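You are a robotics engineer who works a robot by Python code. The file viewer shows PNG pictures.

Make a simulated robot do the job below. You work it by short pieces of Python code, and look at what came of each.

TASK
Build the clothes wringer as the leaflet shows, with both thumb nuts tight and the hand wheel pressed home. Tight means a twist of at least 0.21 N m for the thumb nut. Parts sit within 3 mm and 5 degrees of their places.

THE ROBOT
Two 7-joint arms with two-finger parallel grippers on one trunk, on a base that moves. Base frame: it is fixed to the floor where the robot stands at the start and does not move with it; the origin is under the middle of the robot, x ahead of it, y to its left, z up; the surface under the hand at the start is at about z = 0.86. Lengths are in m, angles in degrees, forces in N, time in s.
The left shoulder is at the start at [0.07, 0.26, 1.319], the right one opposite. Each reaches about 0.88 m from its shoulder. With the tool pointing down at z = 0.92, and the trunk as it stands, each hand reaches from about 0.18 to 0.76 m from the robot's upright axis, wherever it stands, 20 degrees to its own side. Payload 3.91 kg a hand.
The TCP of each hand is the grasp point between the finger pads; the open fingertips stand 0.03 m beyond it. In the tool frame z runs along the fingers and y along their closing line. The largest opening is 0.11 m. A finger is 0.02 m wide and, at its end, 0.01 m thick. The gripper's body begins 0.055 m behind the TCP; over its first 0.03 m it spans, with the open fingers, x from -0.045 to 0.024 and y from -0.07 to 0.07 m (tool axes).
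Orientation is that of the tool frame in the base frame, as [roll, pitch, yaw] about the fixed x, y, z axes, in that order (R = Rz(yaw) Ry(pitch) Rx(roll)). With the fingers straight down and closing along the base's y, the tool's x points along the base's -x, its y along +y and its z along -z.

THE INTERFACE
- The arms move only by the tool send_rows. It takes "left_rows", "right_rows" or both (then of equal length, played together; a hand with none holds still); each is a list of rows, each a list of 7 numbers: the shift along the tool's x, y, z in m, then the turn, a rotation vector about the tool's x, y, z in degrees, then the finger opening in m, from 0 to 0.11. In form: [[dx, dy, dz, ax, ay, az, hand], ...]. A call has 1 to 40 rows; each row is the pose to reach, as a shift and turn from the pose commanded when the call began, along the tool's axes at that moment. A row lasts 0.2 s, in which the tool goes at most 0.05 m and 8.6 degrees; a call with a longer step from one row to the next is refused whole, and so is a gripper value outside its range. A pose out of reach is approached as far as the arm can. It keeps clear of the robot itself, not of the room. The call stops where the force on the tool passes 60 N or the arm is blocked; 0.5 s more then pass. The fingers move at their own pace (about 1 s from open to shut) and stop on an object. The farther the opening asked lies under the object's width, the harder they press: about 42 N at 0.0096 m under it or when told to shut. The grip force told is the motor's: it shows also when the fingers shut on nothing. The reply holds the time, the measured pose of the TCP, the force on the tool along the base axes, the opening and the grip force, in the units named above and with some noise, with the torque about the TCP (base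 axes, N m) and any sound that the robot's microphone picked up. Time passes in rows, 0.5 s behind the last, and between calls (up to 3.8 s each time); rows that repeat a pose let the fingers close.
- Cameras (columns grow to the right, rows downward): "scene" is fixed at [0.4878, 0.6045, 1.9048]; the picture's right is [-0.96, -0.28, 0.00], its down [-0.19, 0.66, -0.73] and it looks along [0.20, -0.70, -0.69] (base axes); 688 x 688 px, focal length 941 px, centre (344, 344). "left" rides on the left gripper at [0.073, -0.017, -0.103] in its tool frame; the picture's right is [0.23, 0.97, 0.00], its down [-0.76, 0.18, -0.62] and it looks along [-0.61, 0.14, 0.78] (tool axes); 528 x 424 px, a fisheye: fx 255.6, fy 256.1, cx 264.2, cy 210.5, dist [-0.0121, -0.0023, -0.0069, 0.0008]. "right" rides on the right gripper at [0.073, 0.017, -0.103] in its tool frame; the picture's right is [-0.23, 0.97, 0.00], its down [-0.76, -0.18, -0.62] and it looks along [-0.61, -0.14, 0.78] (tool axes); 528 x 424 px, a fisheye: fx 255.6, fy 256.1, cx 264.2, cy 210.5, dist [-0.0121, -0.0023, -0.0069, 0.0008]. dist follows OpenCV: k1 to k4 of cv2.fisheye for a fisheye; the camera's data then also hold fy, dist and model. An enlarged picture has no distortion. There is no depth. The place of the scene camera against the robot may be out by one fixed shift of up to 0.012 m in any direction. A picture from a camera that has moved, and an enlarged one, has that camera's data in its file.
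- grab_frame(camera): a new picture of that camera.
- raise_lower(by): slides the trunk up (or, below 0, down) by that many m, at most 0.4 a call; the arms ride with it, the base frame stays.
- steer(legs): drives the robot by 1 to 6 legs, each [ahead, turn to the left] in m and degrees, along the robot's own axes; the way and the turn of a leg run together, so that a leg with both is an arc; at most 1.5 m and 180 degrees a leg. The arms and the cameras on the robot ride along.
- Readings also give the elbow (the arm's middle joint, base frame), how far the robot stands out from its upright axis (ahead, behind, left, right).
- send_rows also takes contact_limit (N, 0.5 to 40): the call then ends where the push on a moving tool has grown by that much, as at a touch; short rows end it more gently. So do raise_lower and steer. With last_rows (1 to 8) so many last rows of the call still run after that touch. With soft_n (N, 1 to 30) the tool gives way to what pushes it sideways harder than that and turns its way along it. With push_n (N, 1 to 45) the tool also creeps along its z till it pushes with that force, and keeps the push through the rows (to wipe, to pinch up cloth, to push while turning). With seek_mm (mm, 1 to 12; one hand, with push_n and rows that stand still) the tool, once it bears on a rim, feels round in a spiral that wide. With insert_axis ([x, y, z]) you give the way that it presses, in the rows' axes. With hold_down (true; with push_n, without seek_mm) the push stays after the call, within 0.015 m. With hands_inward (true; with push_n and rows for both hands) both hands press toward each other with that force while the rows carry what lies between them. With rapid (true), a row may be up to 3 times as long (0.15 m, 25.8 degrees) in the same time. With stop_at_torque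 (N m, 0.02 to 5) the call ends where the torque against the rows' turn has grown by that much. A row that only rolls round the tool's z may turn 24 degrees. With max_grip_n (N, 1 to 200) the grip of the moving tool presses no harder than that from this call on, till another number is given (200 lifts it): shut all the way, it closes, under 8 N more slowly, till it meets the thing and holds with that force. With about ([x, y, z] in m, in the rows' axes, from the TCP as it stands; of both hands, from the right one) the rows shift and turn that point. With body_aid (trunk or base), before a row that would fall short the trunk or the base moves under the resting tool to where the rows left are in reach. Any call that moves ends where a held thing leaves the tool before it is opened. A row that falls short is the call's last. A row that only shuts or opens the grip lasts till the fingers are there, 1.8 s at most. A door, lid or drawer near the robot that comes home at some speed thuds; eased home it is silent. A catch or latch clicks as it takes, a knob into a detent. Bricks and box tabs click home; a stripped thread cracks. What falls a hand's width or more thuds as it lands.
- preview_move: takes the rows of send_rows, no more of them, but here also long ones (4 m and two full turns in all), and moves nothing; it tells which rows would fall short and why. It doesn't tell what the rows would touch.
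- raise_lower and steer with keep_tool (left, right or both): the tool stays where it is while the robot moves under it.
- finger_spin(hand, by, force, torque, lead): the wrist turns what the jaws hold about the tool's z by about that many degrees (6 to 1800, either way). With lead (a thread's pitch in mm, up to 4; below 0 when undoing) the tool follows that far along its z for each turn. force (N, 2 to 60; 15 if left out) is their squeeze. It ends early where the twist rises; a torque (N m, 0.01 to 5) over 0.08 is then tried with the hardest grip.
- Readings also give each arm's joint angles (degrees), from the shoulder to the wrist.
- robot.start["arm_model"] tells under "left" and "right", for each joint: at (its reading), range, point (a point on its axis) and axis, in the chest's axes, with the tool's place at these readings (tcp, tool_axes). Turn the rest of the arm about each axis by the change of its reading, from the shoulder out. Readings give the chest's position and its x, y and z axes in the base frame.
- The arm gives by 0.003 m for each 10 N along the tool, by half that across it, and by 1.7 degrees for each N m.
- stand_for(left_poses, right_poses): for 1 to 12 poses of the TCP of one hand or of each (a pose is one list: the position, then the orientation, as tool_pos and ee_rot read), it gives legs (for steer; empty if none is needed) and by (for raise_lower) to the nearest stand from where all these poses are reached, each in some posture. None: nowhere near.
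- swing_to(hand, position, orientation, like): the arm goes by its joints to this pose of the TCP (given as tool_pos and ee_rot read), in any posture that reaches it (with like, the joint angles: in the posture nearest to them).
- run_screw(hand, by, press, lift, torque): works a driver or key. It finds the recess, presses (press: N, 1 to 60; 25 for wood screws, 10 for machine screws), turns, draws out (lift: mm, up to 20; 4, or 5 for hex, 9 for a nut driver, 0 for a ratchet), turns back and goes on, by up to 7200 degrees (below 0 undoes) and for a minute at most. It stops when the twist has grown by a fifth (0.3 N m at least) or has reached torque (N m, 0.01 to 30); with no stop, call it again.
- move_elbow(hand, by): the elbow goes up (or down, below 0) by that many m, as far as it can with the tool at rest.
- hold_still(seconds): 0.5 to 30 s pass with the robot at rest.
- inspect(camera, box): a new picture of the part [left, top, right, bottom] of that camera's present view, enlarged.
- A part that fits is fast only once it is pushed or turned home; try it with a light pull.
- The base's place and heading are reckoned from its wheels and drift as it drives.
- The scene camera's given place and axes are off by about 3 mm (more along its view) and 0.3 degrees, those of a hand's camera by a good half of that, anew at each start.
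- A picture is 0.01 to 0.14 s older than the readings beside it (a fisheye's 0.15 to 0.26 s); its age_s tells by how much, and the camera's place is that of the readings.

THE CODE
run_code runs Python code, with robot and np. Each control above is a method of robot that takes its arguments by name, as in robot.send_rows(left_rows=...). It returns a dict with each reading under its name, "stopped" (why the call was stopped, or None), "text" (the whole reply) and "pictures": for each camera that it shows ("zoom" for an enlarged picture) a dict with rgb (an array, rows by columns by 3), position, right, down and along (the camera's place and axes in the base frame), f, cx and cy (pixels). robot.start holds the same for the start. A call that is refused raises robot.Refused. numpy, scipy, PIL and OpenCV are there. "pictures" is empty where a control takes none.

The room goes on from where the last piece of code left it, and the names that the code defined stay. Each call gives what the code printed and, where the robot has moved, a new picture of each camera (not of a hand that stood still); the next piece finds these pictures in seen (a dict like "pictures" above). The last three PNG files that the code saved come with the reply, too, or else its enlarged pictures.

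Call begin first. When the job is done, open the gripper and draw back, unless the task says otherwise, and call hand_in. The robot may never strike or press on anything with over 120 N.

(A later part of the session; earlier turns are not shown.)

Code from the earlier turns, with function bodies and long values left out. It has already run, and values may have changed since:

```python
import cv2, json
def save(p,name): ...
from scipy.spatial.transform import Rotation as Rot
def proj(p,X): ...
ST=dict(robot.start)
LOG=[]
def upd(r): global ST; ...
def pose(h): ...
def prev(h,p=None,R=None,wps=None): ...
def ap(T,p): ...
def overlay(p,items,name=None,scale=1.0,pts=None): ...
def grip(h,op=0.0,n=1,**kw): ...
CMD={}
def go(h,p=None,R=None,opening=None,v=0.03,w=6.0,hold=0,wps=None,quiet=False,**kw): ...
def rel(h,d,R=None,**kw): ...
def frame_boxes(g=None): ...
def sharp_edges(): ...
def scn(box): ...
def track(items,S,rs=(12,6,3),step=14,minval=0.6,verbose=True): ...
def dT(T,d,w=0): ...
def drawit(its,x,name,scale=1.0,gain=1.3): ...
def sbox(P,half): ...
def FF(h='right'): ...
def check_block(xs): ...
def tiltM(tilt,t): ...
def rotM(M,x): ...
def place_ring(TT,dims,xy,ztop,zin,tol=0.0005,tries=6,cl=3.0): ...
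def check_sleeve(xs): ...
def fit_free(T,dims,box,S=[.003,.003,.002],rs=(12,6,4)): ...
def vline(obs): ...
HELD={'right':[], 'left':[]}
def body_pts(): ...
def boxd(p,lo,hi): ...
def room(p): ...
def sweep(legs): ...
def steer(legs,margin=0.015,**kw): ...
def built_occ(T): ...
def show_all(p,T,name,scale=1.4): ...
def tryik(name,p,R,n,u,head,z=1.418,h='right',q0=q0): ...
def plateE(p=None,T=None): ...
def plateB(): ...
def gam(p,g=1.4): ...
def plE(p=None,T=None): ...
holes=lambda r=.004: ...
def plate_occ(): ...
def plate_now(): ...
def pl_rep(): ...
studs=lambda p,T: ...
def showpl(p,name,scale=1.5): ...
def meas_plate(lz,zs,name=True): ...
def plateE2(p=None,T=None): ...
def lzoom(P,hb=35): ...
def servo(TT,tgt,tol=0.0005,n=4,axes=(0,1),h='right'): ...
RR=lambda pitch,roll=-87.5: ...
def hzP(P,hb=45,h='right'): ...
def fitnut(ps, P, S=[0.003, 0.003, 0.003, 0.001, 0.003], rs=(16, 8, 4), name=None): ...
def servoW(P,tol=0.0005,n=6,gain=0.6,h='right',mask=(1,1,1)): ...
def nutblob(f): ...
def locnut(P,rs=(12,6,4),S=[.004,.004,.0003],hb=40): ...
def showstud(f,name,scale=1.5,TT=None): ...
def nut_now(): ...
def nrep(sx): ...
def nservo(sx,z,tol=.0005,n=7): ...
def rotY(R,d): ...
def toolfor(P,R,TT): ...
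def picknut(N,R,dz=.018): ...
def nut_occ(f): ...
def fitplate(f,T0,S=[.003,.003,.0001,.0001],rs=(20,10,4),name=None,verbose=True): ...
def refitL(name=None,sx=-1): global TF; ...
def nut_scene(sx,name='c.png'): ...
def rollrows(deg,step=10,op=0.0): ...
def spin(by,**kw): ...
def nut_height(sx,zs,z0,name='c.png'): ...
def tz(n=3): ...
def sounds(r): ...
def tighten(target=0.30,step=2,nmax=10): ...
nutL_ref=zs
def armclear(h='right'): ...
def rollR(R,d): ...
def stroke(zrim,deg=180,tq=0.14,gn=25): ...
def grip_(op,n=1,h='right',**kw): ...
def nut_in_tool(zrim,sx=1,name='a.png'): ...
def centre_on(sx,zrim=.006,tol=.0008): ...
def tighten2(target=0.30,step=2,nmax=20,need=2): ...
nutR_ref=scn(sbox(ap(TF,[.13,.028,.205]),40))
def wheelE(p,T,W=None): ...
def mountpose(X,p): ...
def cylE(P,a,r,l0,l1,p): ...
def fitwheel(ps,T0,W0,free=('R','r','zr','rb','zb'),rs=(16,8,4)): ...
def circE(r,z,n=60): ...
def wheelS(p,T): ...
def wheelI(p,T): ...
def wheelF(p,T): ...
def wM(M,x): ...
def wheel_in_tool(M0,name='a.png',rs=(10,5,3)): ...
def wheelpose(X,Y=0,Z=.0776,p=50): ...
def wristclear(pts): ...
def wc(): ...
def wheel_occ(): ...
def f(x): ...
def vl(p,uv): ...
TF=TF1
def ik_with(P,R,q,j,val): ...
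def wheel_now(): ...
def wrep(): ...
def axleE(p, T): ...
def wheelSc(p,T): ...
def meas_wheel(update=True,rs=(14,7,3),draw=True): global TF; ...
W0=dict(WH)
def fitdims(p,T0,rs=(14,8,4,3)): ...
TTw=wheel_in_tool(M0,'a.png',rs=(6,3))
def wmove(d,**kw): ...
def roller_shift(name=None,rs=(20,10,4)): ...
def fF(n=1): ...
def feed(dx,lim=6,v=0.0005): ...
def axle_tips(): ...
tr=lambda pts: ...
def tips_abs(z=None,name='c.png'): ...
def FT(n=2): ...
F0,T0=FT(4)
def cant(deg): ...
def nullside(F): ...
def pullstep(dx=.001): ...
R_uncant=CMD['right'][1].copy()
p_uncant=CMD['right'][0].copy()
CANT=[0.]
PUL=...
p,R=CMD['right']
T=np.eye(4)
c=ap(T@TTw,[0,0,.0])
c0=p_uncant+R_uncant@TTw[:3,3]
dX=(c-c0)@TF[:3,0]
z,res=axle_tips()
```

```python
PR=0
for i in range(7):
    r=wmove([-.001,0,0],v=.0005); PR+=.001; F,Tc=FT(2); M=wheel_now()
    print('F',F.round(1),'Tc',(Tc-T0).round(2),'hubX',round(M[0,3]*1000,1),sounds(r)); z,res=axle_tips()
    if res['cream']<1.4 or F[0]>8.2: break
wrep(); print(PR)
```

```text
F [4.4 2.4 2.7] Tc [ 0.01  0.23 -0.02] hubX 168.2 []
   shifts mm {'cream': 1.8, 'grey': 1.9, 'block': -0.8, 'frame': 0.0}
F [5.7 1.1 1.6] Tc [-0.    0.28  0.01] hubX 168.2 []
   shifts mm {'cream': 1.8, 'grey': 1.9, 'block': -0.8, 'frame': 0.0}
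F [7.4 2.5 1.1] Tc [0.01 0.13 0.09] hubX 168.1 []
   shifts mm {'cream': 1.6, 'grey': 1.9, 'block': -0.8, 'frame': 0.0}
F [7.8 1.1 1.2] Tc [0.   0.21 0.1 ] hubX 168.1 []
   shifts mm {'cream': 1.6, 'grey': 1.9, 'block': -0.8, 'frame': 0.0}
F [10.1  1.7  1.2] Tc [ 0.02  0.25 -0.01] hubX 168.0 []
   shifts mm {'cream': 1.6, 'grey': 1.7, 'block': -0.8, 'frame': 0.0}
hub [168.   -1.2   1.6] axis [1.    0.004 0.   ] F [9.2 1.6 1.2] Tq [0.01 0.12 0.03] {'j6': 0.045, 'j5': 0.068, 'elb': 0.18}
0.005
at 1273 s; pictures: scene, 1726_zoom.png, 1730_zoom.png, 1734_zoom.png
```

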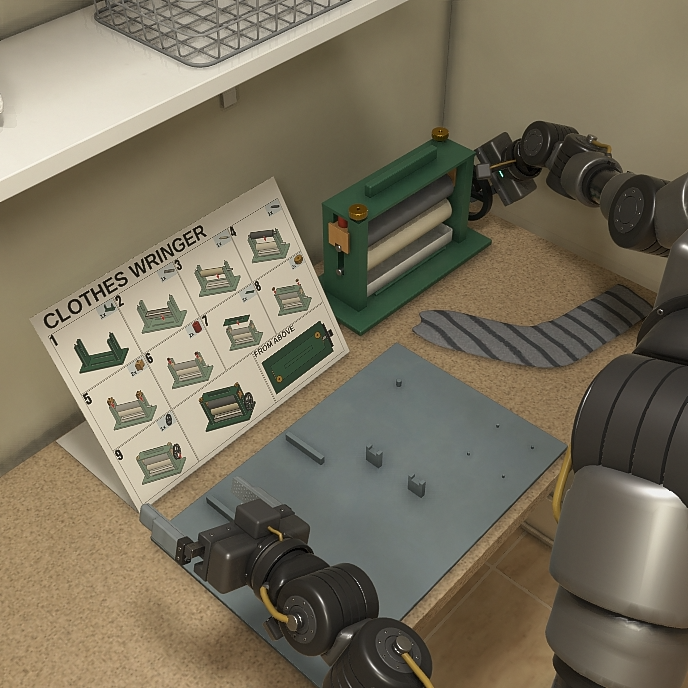

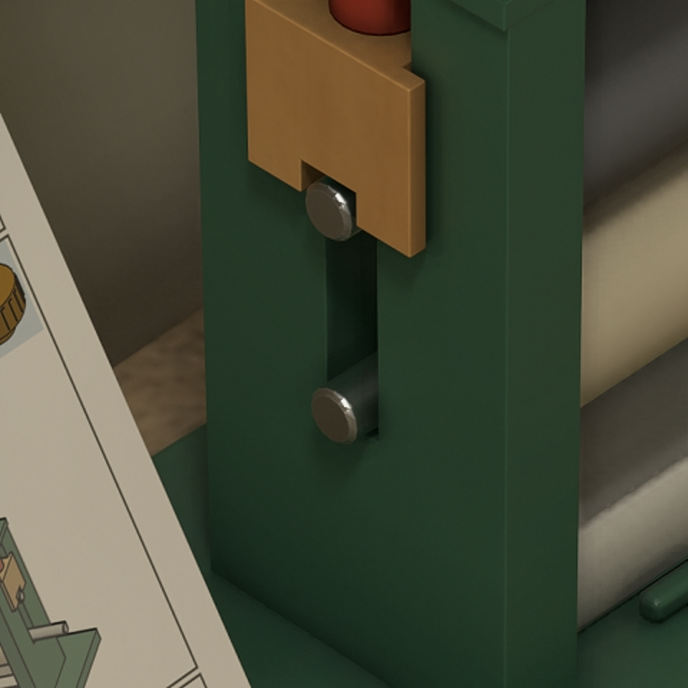

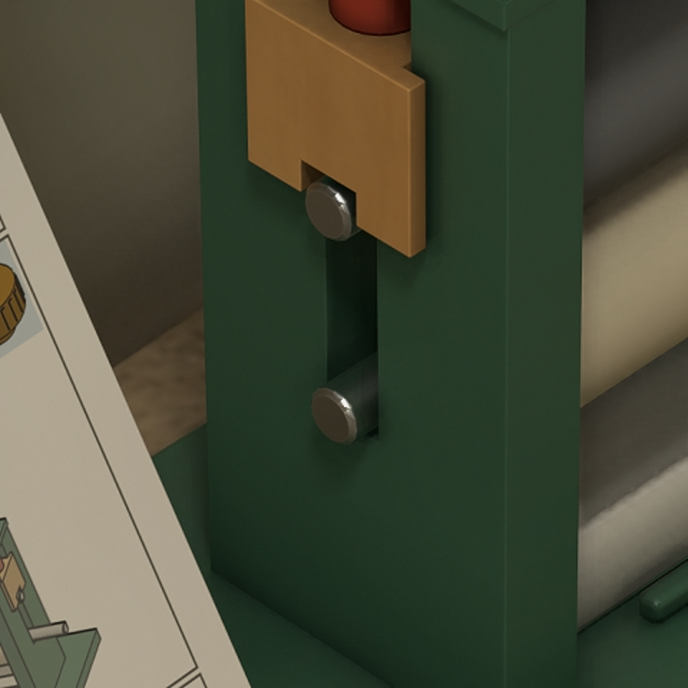

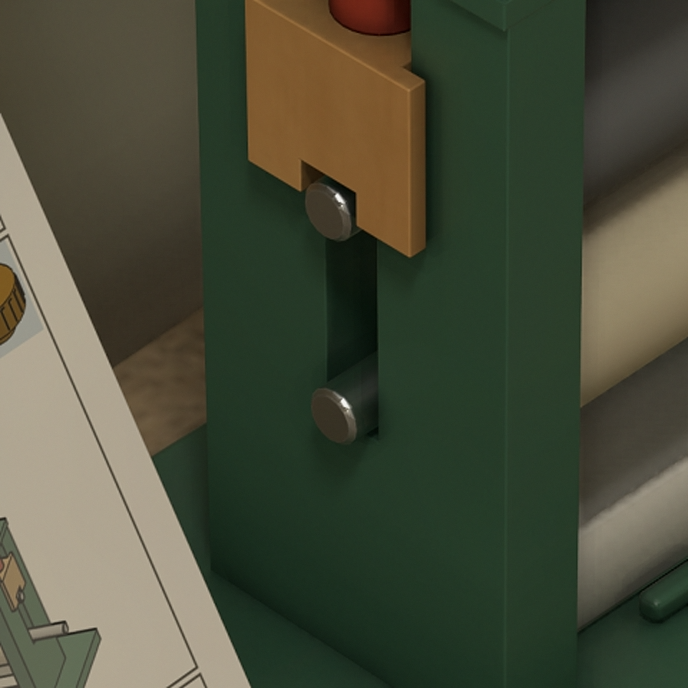

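```python
wmove([.004,0,0],v=.001); F,Tc=FT(2); print(F.round(1),(Tc-T0).round(2))
while F[0]>2.6:
    wmove([.0008,0,0],v=.001); F,Tc=FT(2); print(F.round(1),(Tc-T0).round(2))
n0=len(LOG)
r=grip('right',0.05,n=2); print(sounds(r)); HELD['right']=[]
print(fF(2).round(1)); wrep(); z,res=axle_tips()
pr=upd(robot.grab_frame(camera='right'))['pictures']['right']; save(gam(pr,1.6),'a.png')
```

```text
[3.4 0.8 1.5] [ 0.01 -0.03  0.09]
[0.8 0.4 1. ] [ 0.03 -0.14  0.21]
right t 1277.5 pos [0.6471, -0.8225, 0.9497] rot [135.2, 0.1, 61.5] F [0.3, 0.1, -0.4] T [-0.01, 0.03, -0.02] op 0.0504 gf 0.0 stop None
   >> right joints allow a turn about the tool's z of: [240.0, -360.0] | stops so far: 1, the hardest at 63 N
[]
[ 0.2  0.1 -0.2]
hub [168.2  -1.4   1.5] axis [1.    0.012 0.   ] F [ 0.2 -0.8  0.4] Tq [-0.01 -0.03 -0.  ] {'j6': 0.043, 'j5': 0.066, 'elb': 0.178}
   shifts mm {'cream': 1.6, 'grey': 1.7, 'block': -0.8, 'frame': 0.0}
at 1279 s; pictures: scene, right, a.png
```

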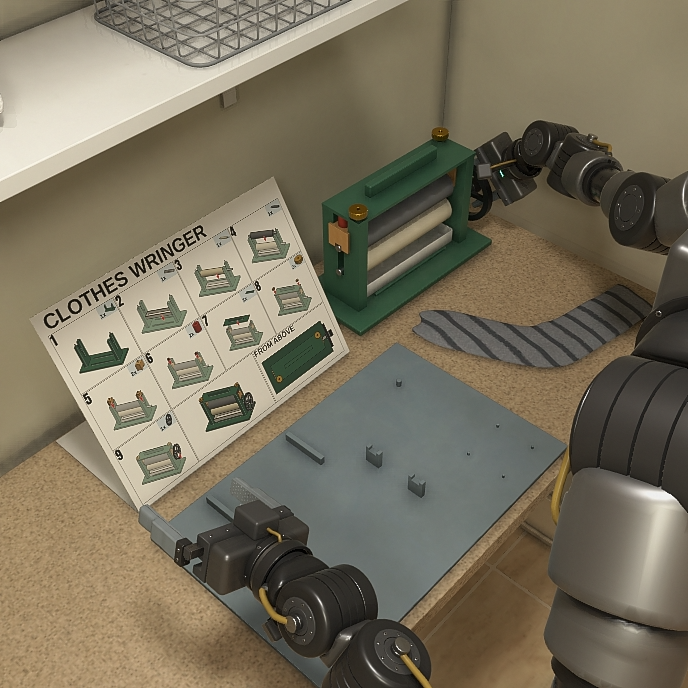

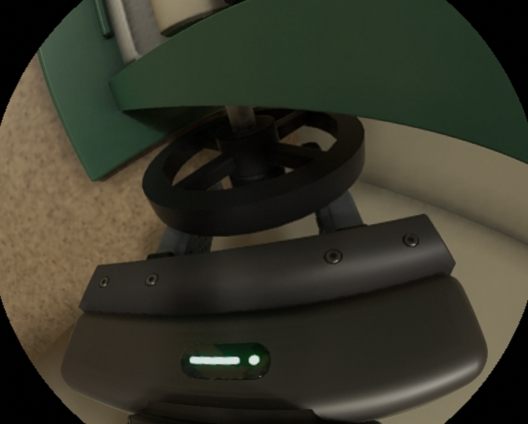

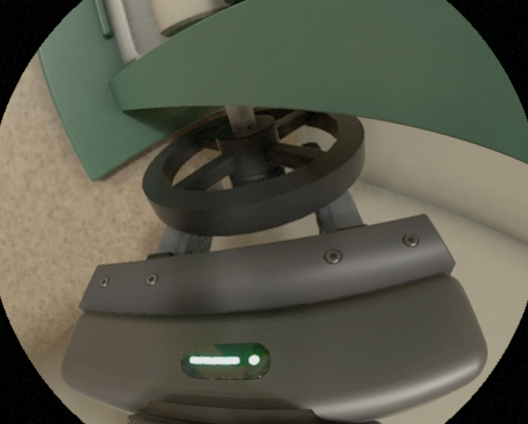

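```python
wmove([.002,0,0],v=.002,contact_limit=3)
for d in(.015,.02,.025,.025):
    R=CMD['right'][1]
    r=rel('right',-R[:,2]*d,v=.005,contact_limit=3,quiet=True)
    print(ap(np.linalg.inv(TF),pose('right')[0]).round(3),wc(),np.round(ST['right_joint angles']),sounds(r),ST['right_force'])
    if r['stopped'] or min(wc().values())<.025: break
```

```text
[ 0.203 -0.021  0.101] {'j6': np.float64(0.043), 'j5': np.float64(0.066), 'elb': np.float64(0.188)} [ 38.   9.  45.  51. -14. -50.  59.] [] [-0.2, -0.3, 0.0]
[ 0.201 -0.034  0.115] {'j6': np.float64(0.044), 'j5': np.float64(0.069), 'elb': np.float64(0.201)} [ 36.   6.  46.  59. -16. -55.  60.] [] [-0.5, -0.7, -0.5]
[ 0.202 -0.054  0.132] {'j6': np.float64(0.045), 'j5': np.float64(0.07), 'elb': np.float64(0.214)} [ 34.   4.  49.  68. -19. -61.  61.] [] [0.5, -0.3, 0.2]
[ 0.2   -0.07   0.149] {'j6': np.float64(0.047), 'j5': np.float64(0.073), 'elb': np.float64(0.228)} [ 33.   2.  51.  75. -21. -66.  62.] [] [1.1, -0.5, 0.0]
at 1285 s; pictures: scene, right
```

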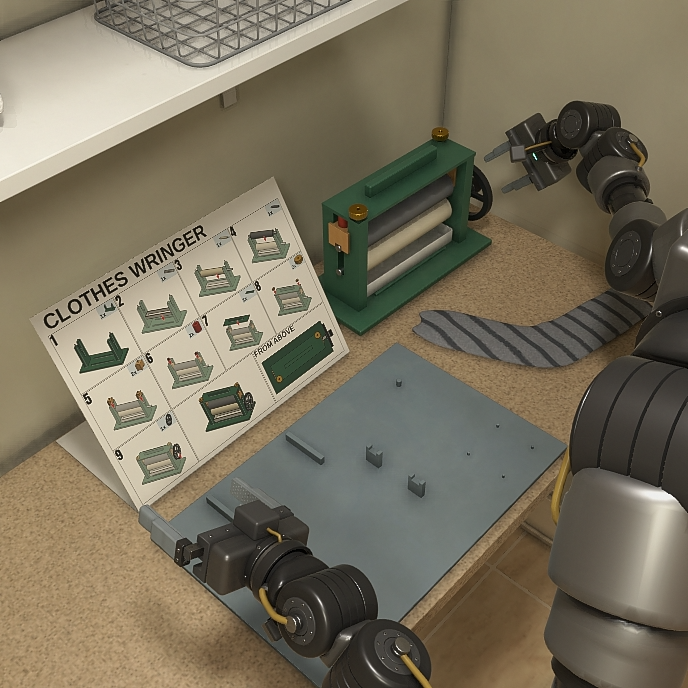

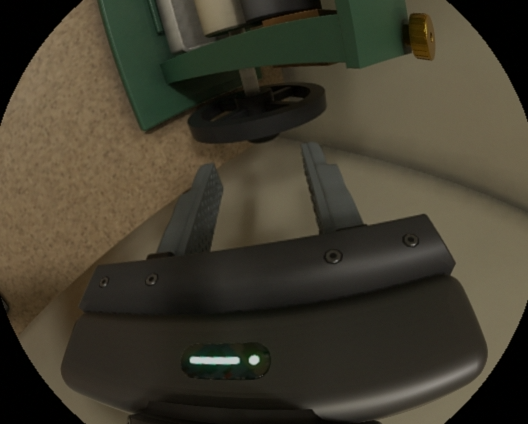

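```python
zs=scn(sbox(ap(TF,[.17,0,.09]),45)); save(gam(zs,1.6),'a.png')
zr=upd(robot.inspect(camera='right',box=[160,0,370,170]))['pictures']['zoom']; save(gam(zr,1.7),'b.png')
```

```text
at 1285 s; pictures: a.png, b.png
```

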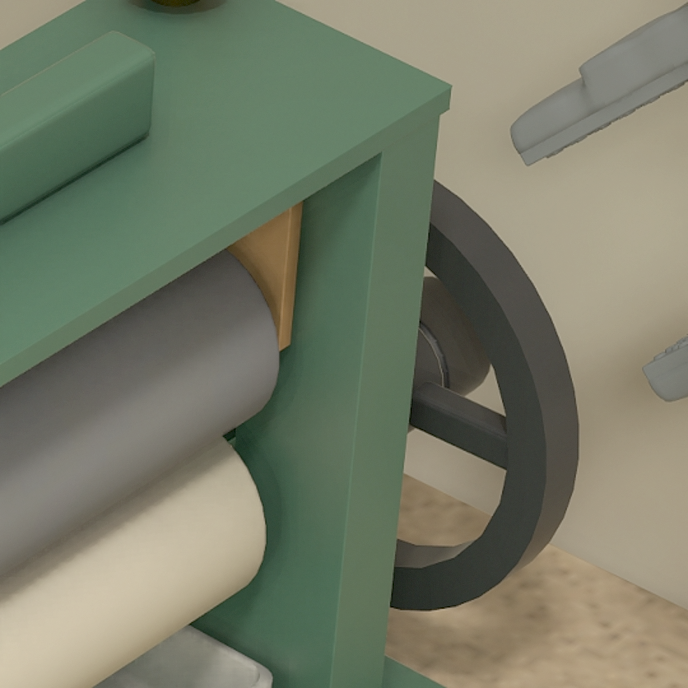

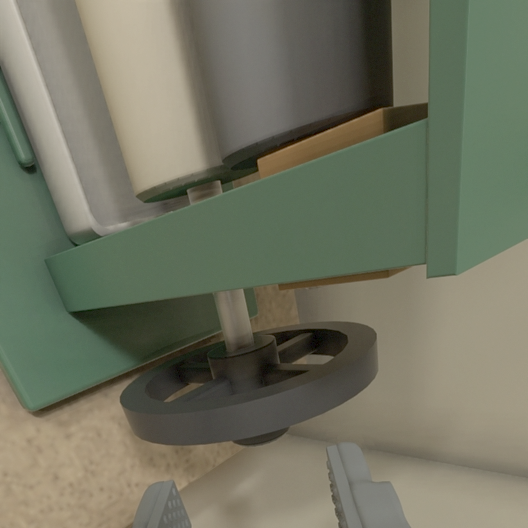

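```python
print(W0)
RF=TF[:3,:3]
Rw=np.array([[0,0,1],[1,0,0],[0,1,0]],float) # wheel z -> frame X
def Twh(Tf,y):
    M=np.eye(4); M[:3,:3]=Rot.from_rotvec([0,y[3],y[4]]).as_matrix()@Rw; M[:3,3]=[.1675+y[0],y[1],.0776+y[2]]; return Tf@M
# frame in the hand picture
Fx=lambda x: dT(TF,RF@x[:3],x[3])
it=dict(p=zr,T=Fx,E=sharp_edges(),B=frame_boxes(),occ=lambda x:built_occ(Fx(x)))
xh=track([it],[.003,.003,.003,.003],rs=(10,5,3)); Th=Fx(xh)
it=dict(p=zs,T=Fx,E=sharp_edges(),B=frame_boxes(),occ=lambda x:built_occ(Fx(x)))
xs_=track([it],[.0007,.0007,.0003,.0005],rs=(6,3)); Ts=Fx(xs_)
its=[dict(p=zr,T=lambda y:Twh(Th,y),E=wheelSc,minlen=2,occ=lambda y:[(Th,frame_boxes())]),dict(p=zs,T=lambda y:Twh(Ts,y),E=wheelSc,minlen=2,occ=lambda y:[(Ts,frame_boxes())])]
y=track(its,[.004,.0005,.0005,.03,.03],rs=(12,6,3),step=9)
print('hub X',round(167.5+y[0]*1000,1),'Y,Z',(y[1:3]*1000).round(1),'tilt deg',np.degrees(y[3:]).round(1))
drawit([its[0]],y,'a.png',1.4,1.6); drawit([its[1]],y,'b.png',1.2,1.6)
tips_abs(name='c.png')
```

```text
{'R': 0.055, 'r': 0.0438, 'z0': 0.006, 'zr': 0.018, 'rb': 0.015, 'zb': 0.04}
x [-0.3 -1.9  0.4 -0.3] sd [0.1 0.6 1.3 3. ] [(59, 58)]
x [ 0.  -0.3 -0.  -0.2] sd [0.6 0.4 0.3 0.5] [(73, 69)]
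x [-1.7 -1.1  0.2 -0.4  1.2] sd [0.1 0.1 0.2 2.3 2.6] [(50, 48), (25, 25)]
hub X 165.8 Y,Z [-1.1  0.2] tilt deg [-0.   0.1]
frame [ 0.1 -0.3  0.1] left tips {'cream': np.float64(-147.1), 'grey': np.float64(-147.4)}
at 1285 s; pictures: a.png, b.png, c.png
```

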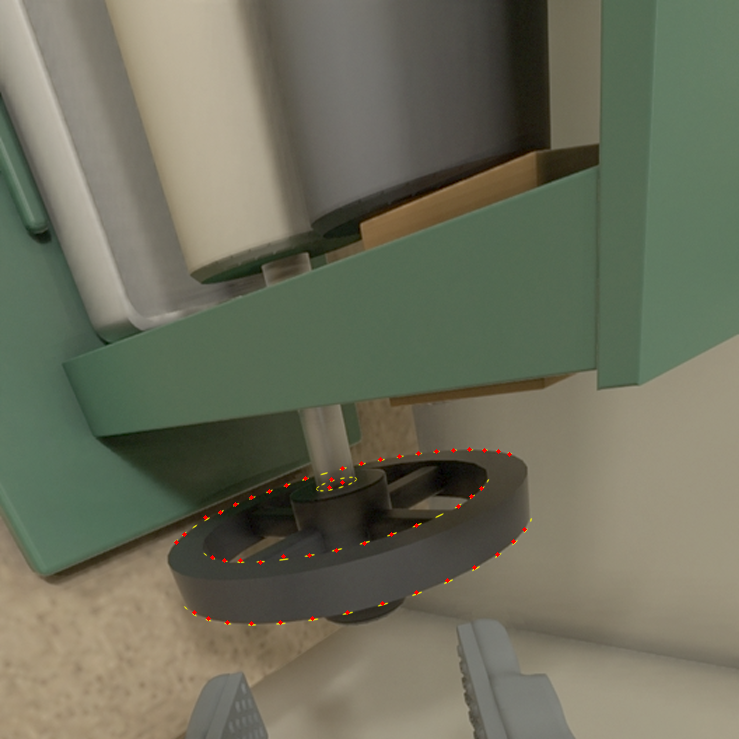

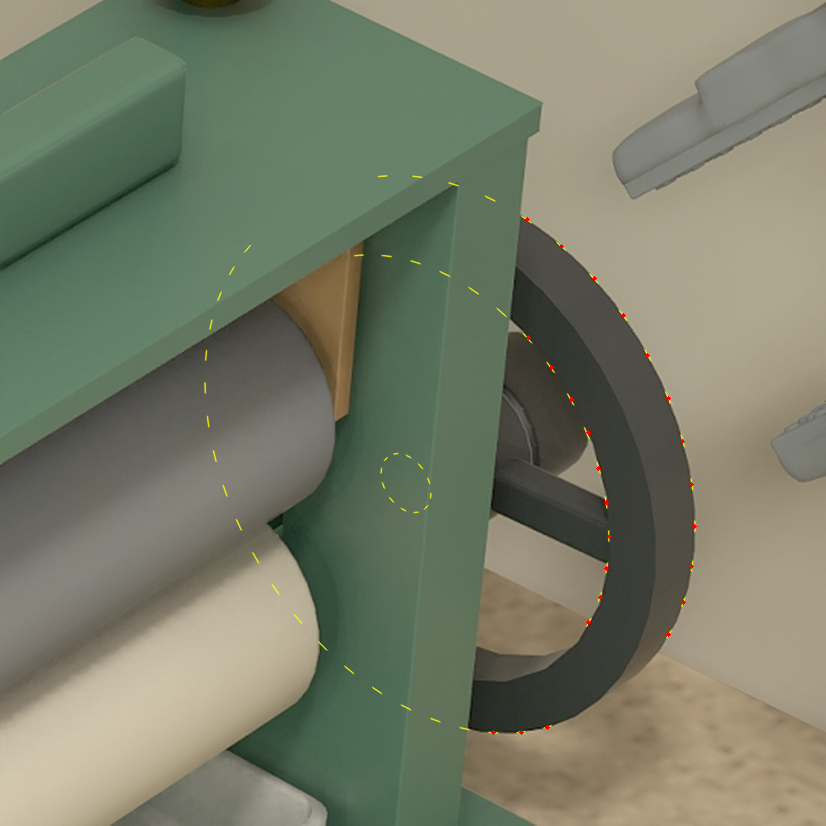

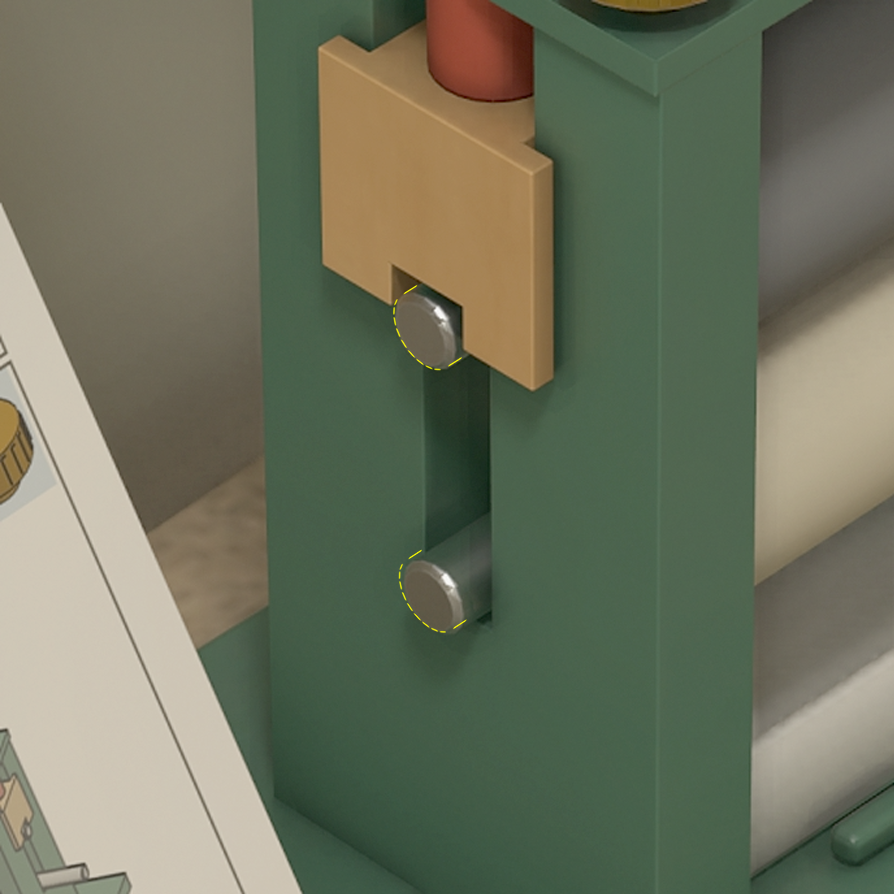

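```python
from PIL import Image
print(type(nutL_ref), nutL_ref.keys() if isinstance(nutL_ref,dict) else None)
zL=scn(sbox(ap(TF,[-.13,-.028,.205]),22)); zR=scn(sbox(ap(TF,[.13,.028,.205]),22))
def rs_(p): return cv2.resize(p['rgb'] if isinstance(p,dict) else p,(400,400))
im=np.vstack([np.hstack([rs_(nutL_ref),rs_(zL)]),np.hstack([rs_(nutR_ref),rs_(zR)])]); 
for s in(-1,1): check_block(s)
check_sleeve(-1)
zall=scn(sbox(ap(TF,[0,0,.1]),115)); show_all(zall,TF,'b.png',1.4)
Image.fromarray(im).save('a.png')
zl=scn([185,310,345,470]); save(zl,'c.png')
```

```text
<class 'dict'> dict_keys(['position', 'right', 'down', 'along', 'f', 'cx', 'cy', 'age_s', 'rgb', 'sm'])
x [0.2 0.2 0.8] sd [0.1 0.5 0.4] [(61, 60)]
block in frame [-130.2    0.   125.8]
x [0.1 0.  1. ] sd [0.1 0.5 0.4] [(19, 17)]
block in frame [129.9   0.1 126. ]
x [0.9 0.3 0.2] sd [0.2 0.7 0.5] [(28, 21)]
sleeve in frame [-130.7    0.7  163.7]
at 1285 s; pictures: b.png, a.png, c.png
```

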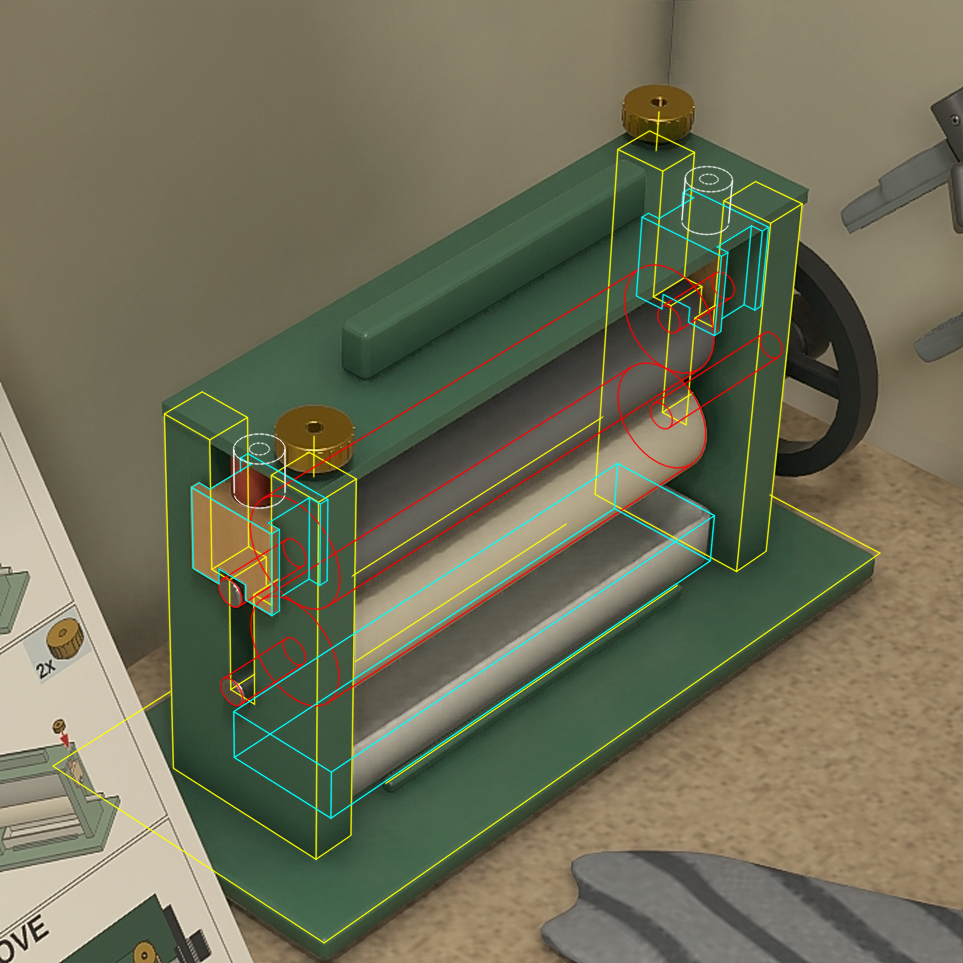

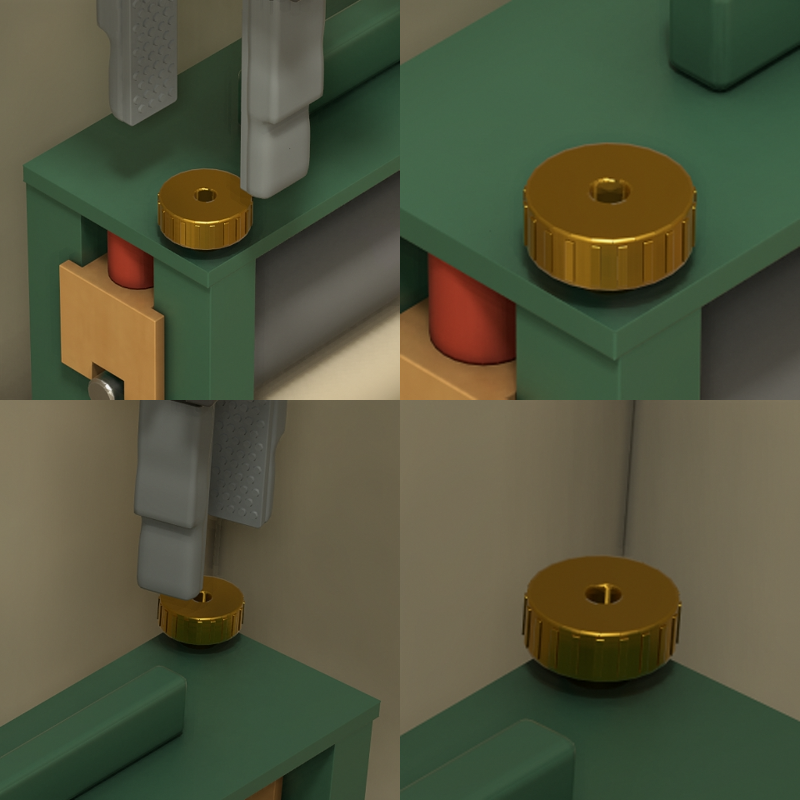

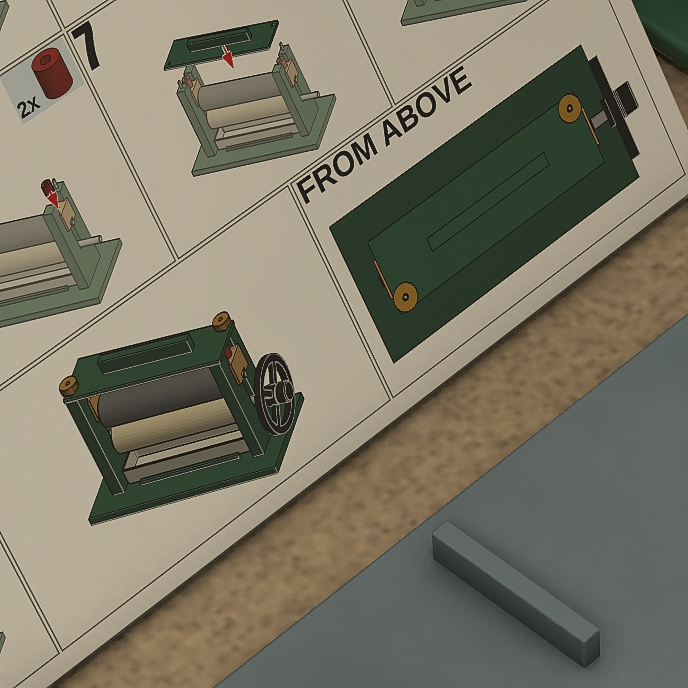

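```python
def warp_to(src,dst,c,half=130):
    # resample picture src into a square about pixel c of picture dst (same camera place)
    K=lambda p:np.array([[p['f'],0,p['cx']],[0,p['f'],p['cy']],[0,0,1.]])@np.array([p['right'],p['down'],p['along']])
    H=K(dst)@np.linalg.inv(K(src)); return cv2.warpPerspective(src['rgb'],H,dst['rgb'].shape[1::-1],flags=cv2.INTER_CUBIC)
a=warp_to(nutL_ref,zL,None); b=warp_to(nutR_ref,zR,None)
cr=lambda im:im[220:540,170:550]
im=np.vstack([np.hstack([cr(a),cr(b)]),np.hstack([cr(zL['rgb']),cr(zR['rgb'])])]); Image.fromarray(im).save('a.png')
def spokes(ang):
    E=[]
    for k in range(4):
        t=np.radians(ang+90*k); d=np.array([np.cos(t),np.sin(t),0]); n=np.array([-d[1],d[0],0])
        for s in(-1,1): E.append((tuple(d*.016+n*s*.003+[0,0,.008]),tuple(d*.044+n*s*.003+[0,0,.008])))
    return E
overlay(gam(zs,1.9),[(Twh(Ts,y),spokes(0),(255,255,0))],'b.png',1.2)
zw=scn([235,385,265,420]); save(zw,'c.png')
```

```text
at 1285 s; pictures: a.png, b.png, c.png
```

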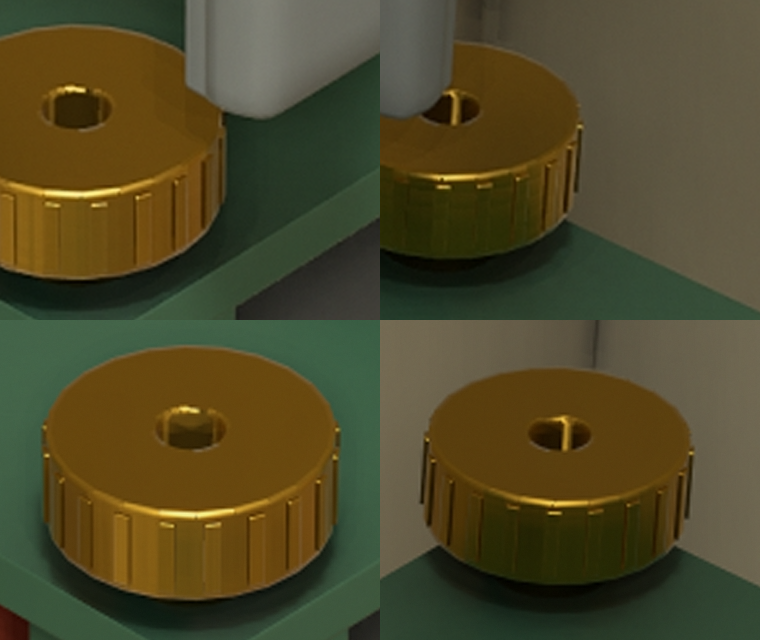

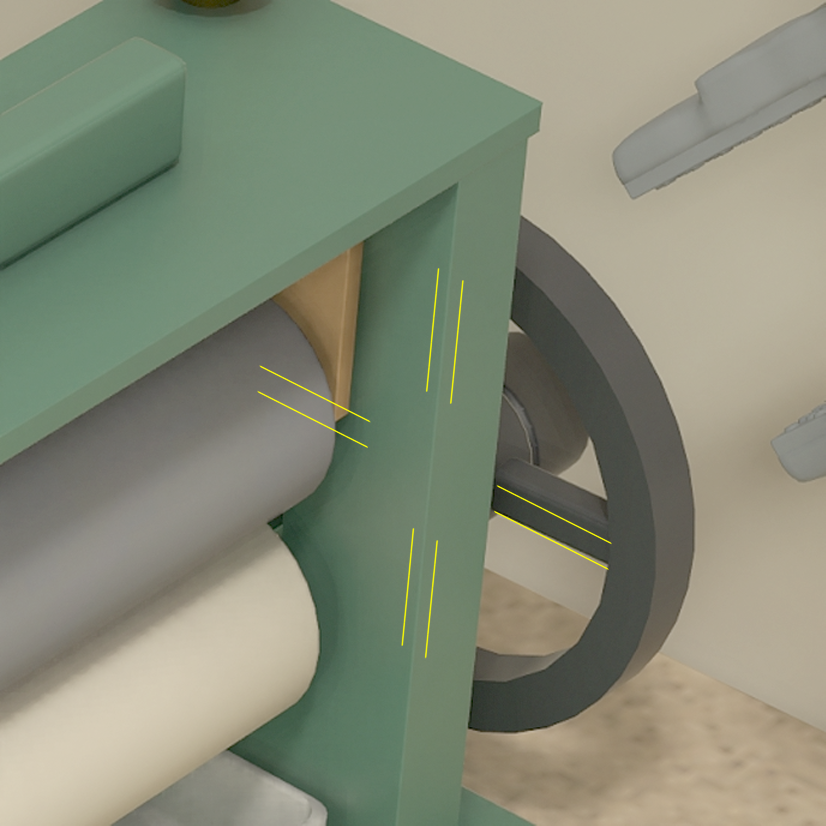

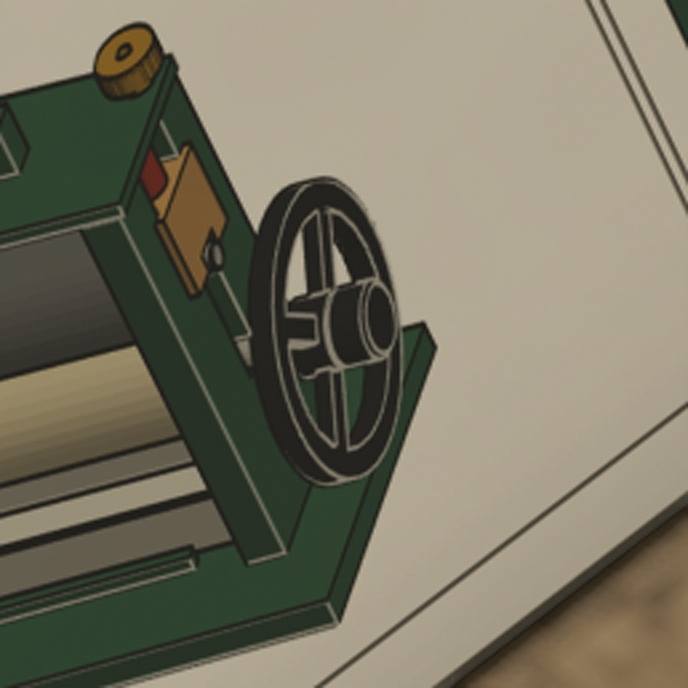

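```python
def spoke_angle(a0=0,name='b.png',Tw=None):
    z=scn(sbox(ap(TF,[.17,0,.09]),45)); Tw=Twh(Ts,y) if Tw is None else Tw
    # unwrap the wheel's inner face into polar form and find the dark spokes
    g=z['rgb'].astype(np.float32).mean(2); A=np.arange(0,360,.5); out=[]
    Rr=np.linspace(.022,.040,19)
    im=np.zeros((len(Rr),len(A)),np.float32)
    for i,r_ in enumerate(Rr):
        for j,a in enumerate(A):
            u,v=proj(z,ap(Tw,[r_*np.cos(np.radians(a)),r_*np.sin(np.radians(a)),.008])); im[i,j]=g[int(np.clip(round(v),0,687)),int(np.clip(round(u),0,687))]
    overlay(gam(z,1.9),[(Tw,spokes(a0),(255,255,0))],name,1.2); return z
def spokeE(ang,w=.004,z0=.008,z1=.016,ks=(0,1,2,3)):
    E=[]
    for k in ks:
        t=np.radians(ang+90*k); d=np.array([np.cos(t),np.sin(t),0]); n=np.array([-d[1],d[0],0])
        for s in(-1,1):
            for zz in(z0,z1): E.append((tuple(d*.018+n*s*w+[0,0,zz]),tuple(d*.042+n*s*w+[0,0,zz])))
    return E
zr2=upd(robot.inspect(camera='right',box=[200,60,320,150]))['pictures']['zoom']
overlay(gam(zr2,2.2),[(Twh(Th,y),spokeE(0,.003),(255,255,0))],'a.png',1.8)
overlay(gam(zs,1.9),[(Twh(Ts,y),spokeE(0,.003,ks=(2,)),(255,255,0))],'b.png',1.2)
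for pit in(45,30,22):
    p,R=wheelpose(.1685,-.0007,.079,pit); print(pit); prev('right',p,R)
```

```text
45
every row is in reach
30
every row is in reach
22
right hand would fall short: row 2 (row 2: the arm is stretched; short by 0.004 m and 1.0 degrees; the last pose is in reach with the trunk moved by -0.05 m; with body_aid the robot looks for a place from which the rows are in reach)
at 1285 s; pictures: scene, a.png, b.png
```

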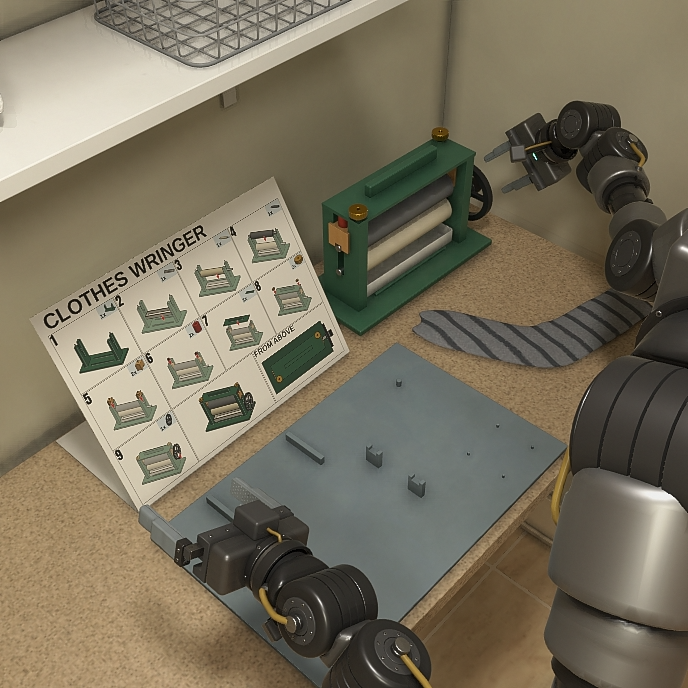

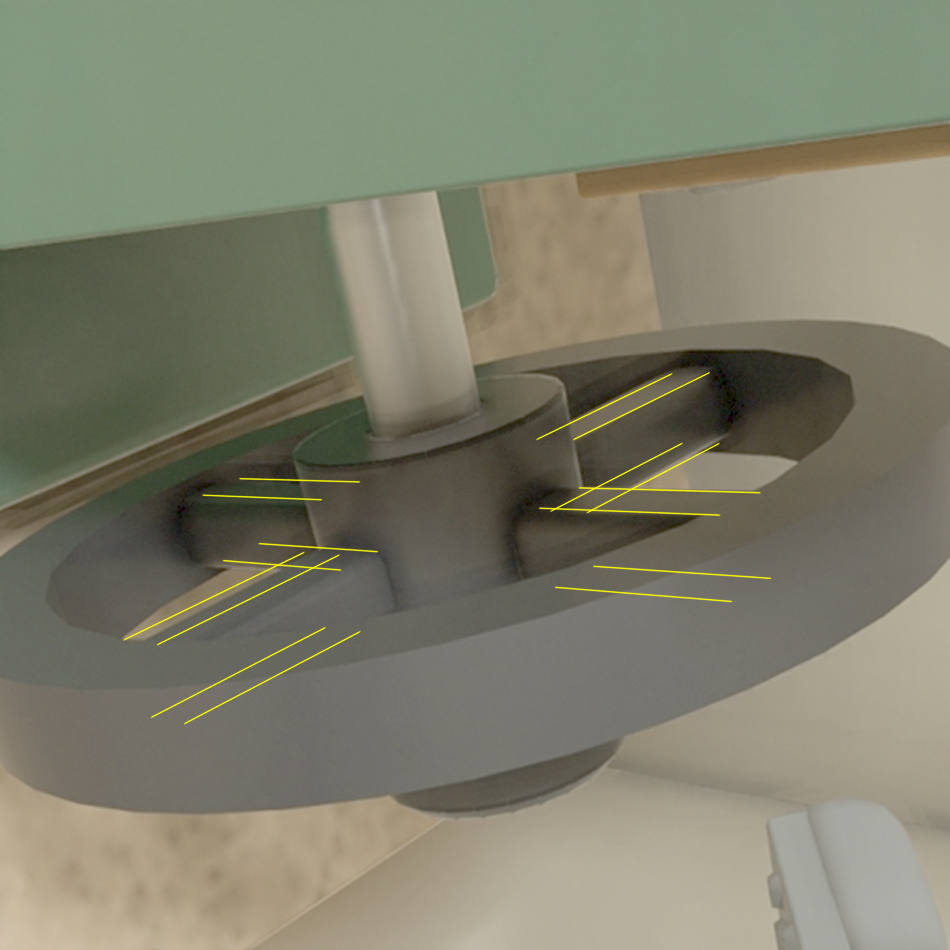

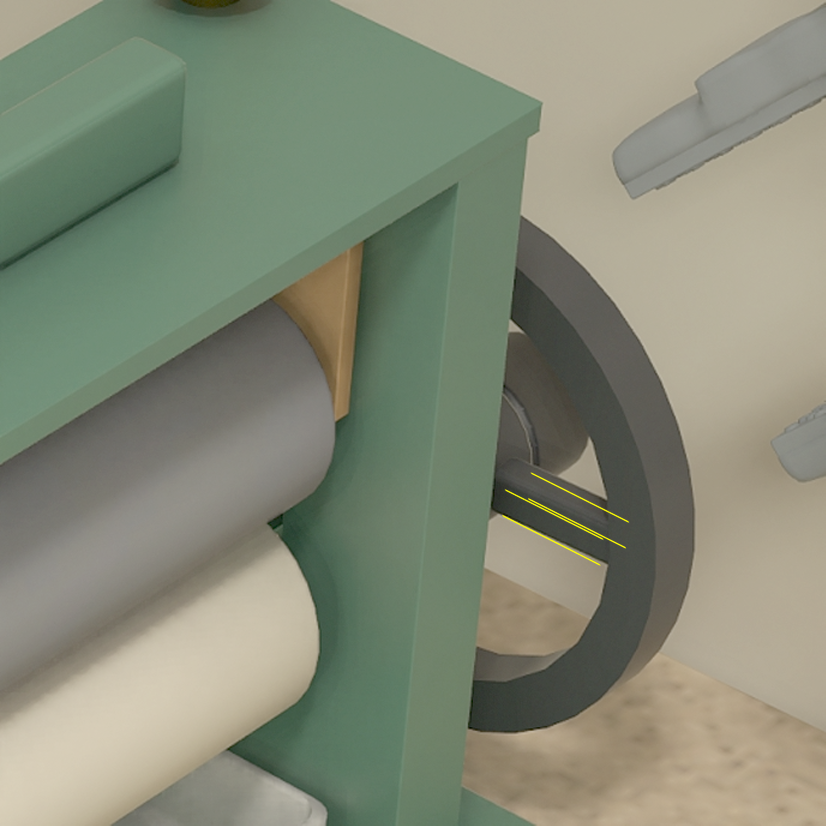

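```python
R45=CMD['right'][1].copy()
for d in(.025,.025,.02,.015):
    r=rel('right',R45[:,2]*d,v=.005,contact_limit=3,quiet=True)
    print(ap(np.linalg.inv(TF),pose('right')[0]).round(3),{k:float(v) for k,v in wc().items()},np.round(ST['right_joint angles']),ST['right_force'])
    if r['stopped']: break
if not r['stopped']:
    wmove([-.001,0,0],v=.001,contact_limit=3); wrep()
    p45=CMD['right'][0].copy(); cA=p45+R45@TTw[:3,3]; ax=TF[:3,0]
    def pitchpose(d):
        Q=Rot.from_rotvec(np.radians(d)*ax).as_matrix(); return cA+Q@(p45-cA),Q@R45
    for d in(4,8,11):
        p,R=pitchpose(d); print('tool z',(TF[:3,:3].T@R[:,2]).round(2))
        r=go('right',p,R,w=1.5,v=.002,contact_limit=3,quiet=True); wrep(); print(np.round(ST['right_joint angles']))
        if r['stopped'] or min(wc().values())<.025: break
```

```text
[ 0.201 -0.052  0.133] {'j6': 0.046, 'j5': 0.071, 'elb': 0.215} [ 34.   4.  48.  67. -18. -61.  61.] [-0.1, 0.3, -0.4]
[ 0.201 -0.034  0.115] {'j6': 0.044, 'j5': 0.069, 'elb': 0.201} [ 36.   6.  46.  59. -16. -55.  60.] [-0.1, 0.4, 0.0]
[ 0.203 -0.02   0.099] {'j6': 0.042, 'j5': 0.066, 'elb': 0.188} [ 38.   9.  45.  51. -14. -50.  58.] [-0.2, 0.4, 0.0]
[ 0.201 -0.01   0.091] {'j6': 0.043, 'j5': 0.065, 'elb': 0.178} [ 40.  10.  44.  44. -12. -46.  57.] [-0.8, -0.6, -1.0]
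hub [166.9   0.8   3.4] axis [ 1.     0.012 -0.002] F [-1.2  0.5 -0.6] Tq [-0.02 -0.01 -0.  ] {'j6': 0.043, 'j5': 0.066, 'elb': 0.178}
tool z [-0.01  0.75 -0.66]
hub [167.4  -0.1   0.6] axis [1.    0.005 0.007] F [ 0.4 -0.  -0.2] Tq [-0.01  0.    0.01] {'j6': 0.046, 'j5': 0.067, 'elb': 0.184}
[ 39.   9.  47.  46. -16. -42.  57.]
tool z [-0.01  0.8  -0.6 ]
hub [167.1   0.2   1.1] axis [1.    0.007 0.01 ] F [ 0.6 -0.4  0.7] Tq [-0.    0.02  0.01] {'j6': 0.047, 'j5': 0.066, 'elb': 0.186}
[ 38.   9.  49.  46. -19. -38.  57.]
tool z [-0.01  0.83 -0.56]
hub [166.1  -1.1   2.1] axis [1.    0.007 0.005] F [ 1.   0.1 -0.4] Tq [ 0.01 -0.    0.  ] {'j6': 0.046, 'j5': 0.064, 'elb': 0.184}
[ 37.   9.  51.  45. -22. -35.  57.]
at 1294 s; pictures: scene, right
```

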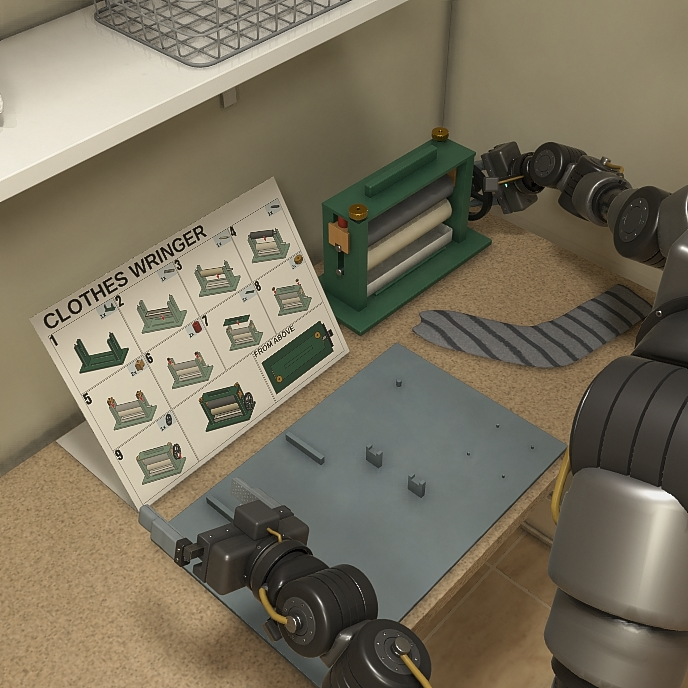

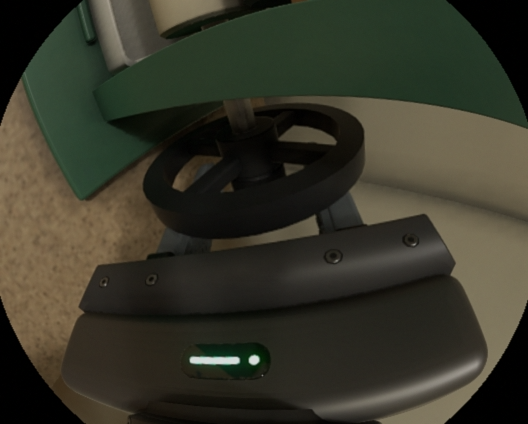

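```python
r=grip('right',0.0,n=1,max_grip_n=15); print(sounds(r))
F,Tc=FT(2); print('F',F.round(1),'Tc',(Tc-T0).round(2))
if np.abs(F).max()<5:
    for d in(8,4,0):
        p,R=pitchpose(d); r=go('right',p,R,w=1.0,v=.002,contact_limit=6,quiet=True)
        F,Tc=FT(2); print(d,'F',F.round(1),'Tc',(Tc-T0).round(2),sounds(r),ST['right_opening'])
        if r['stopped'] or abs(Tc[0])>.3 or F[0]<-3.5: break
z,res=axle_tips(); wrep()
```

```text
right t 1296.0 pos [0.647, -0.8226, 0.9475] rot [124.2, 0.4, 61.1] F [0.5, -0.9, -0.9] T [-0.05, 0.0, -0.07] op 0.0293 gf 12.6 stop None
   >> right joints allow a turn about the tool's z of: [240.0, -360.0] | stops so far: 1, the hardest at 63 N
[]
F [ 0.  -0.4  0.3] Tc [-0.02  0.05 -0.05]
8 F [1.6 1.4 0.1] Tc [-0.07  0.06 -0.07] [] 0.0293
4 F [2.1 1.8 0.7] Tc [-0.04  0.07 -0.02] [] 0.0293
0 F [ 2.4  0.8 -0.1] Tc [-0.01  0.01 -0.  ] [] 0.0293
   shifts mm {'cream': 1.0, 'grey': 2.3, 'block': -0.8, 'frame': 0.0}
hub [167.6  -0.3   1.3] axis [1.    0.004 0.005] F [2.6 0.1 0.4] Tq [ 0.02  0.01 -0.03] {'j6': 0.046, 'j5': 0.069, 'elb': 0.181}
at 1303 s; pictures: scene, right, 1791_zoom.png
```

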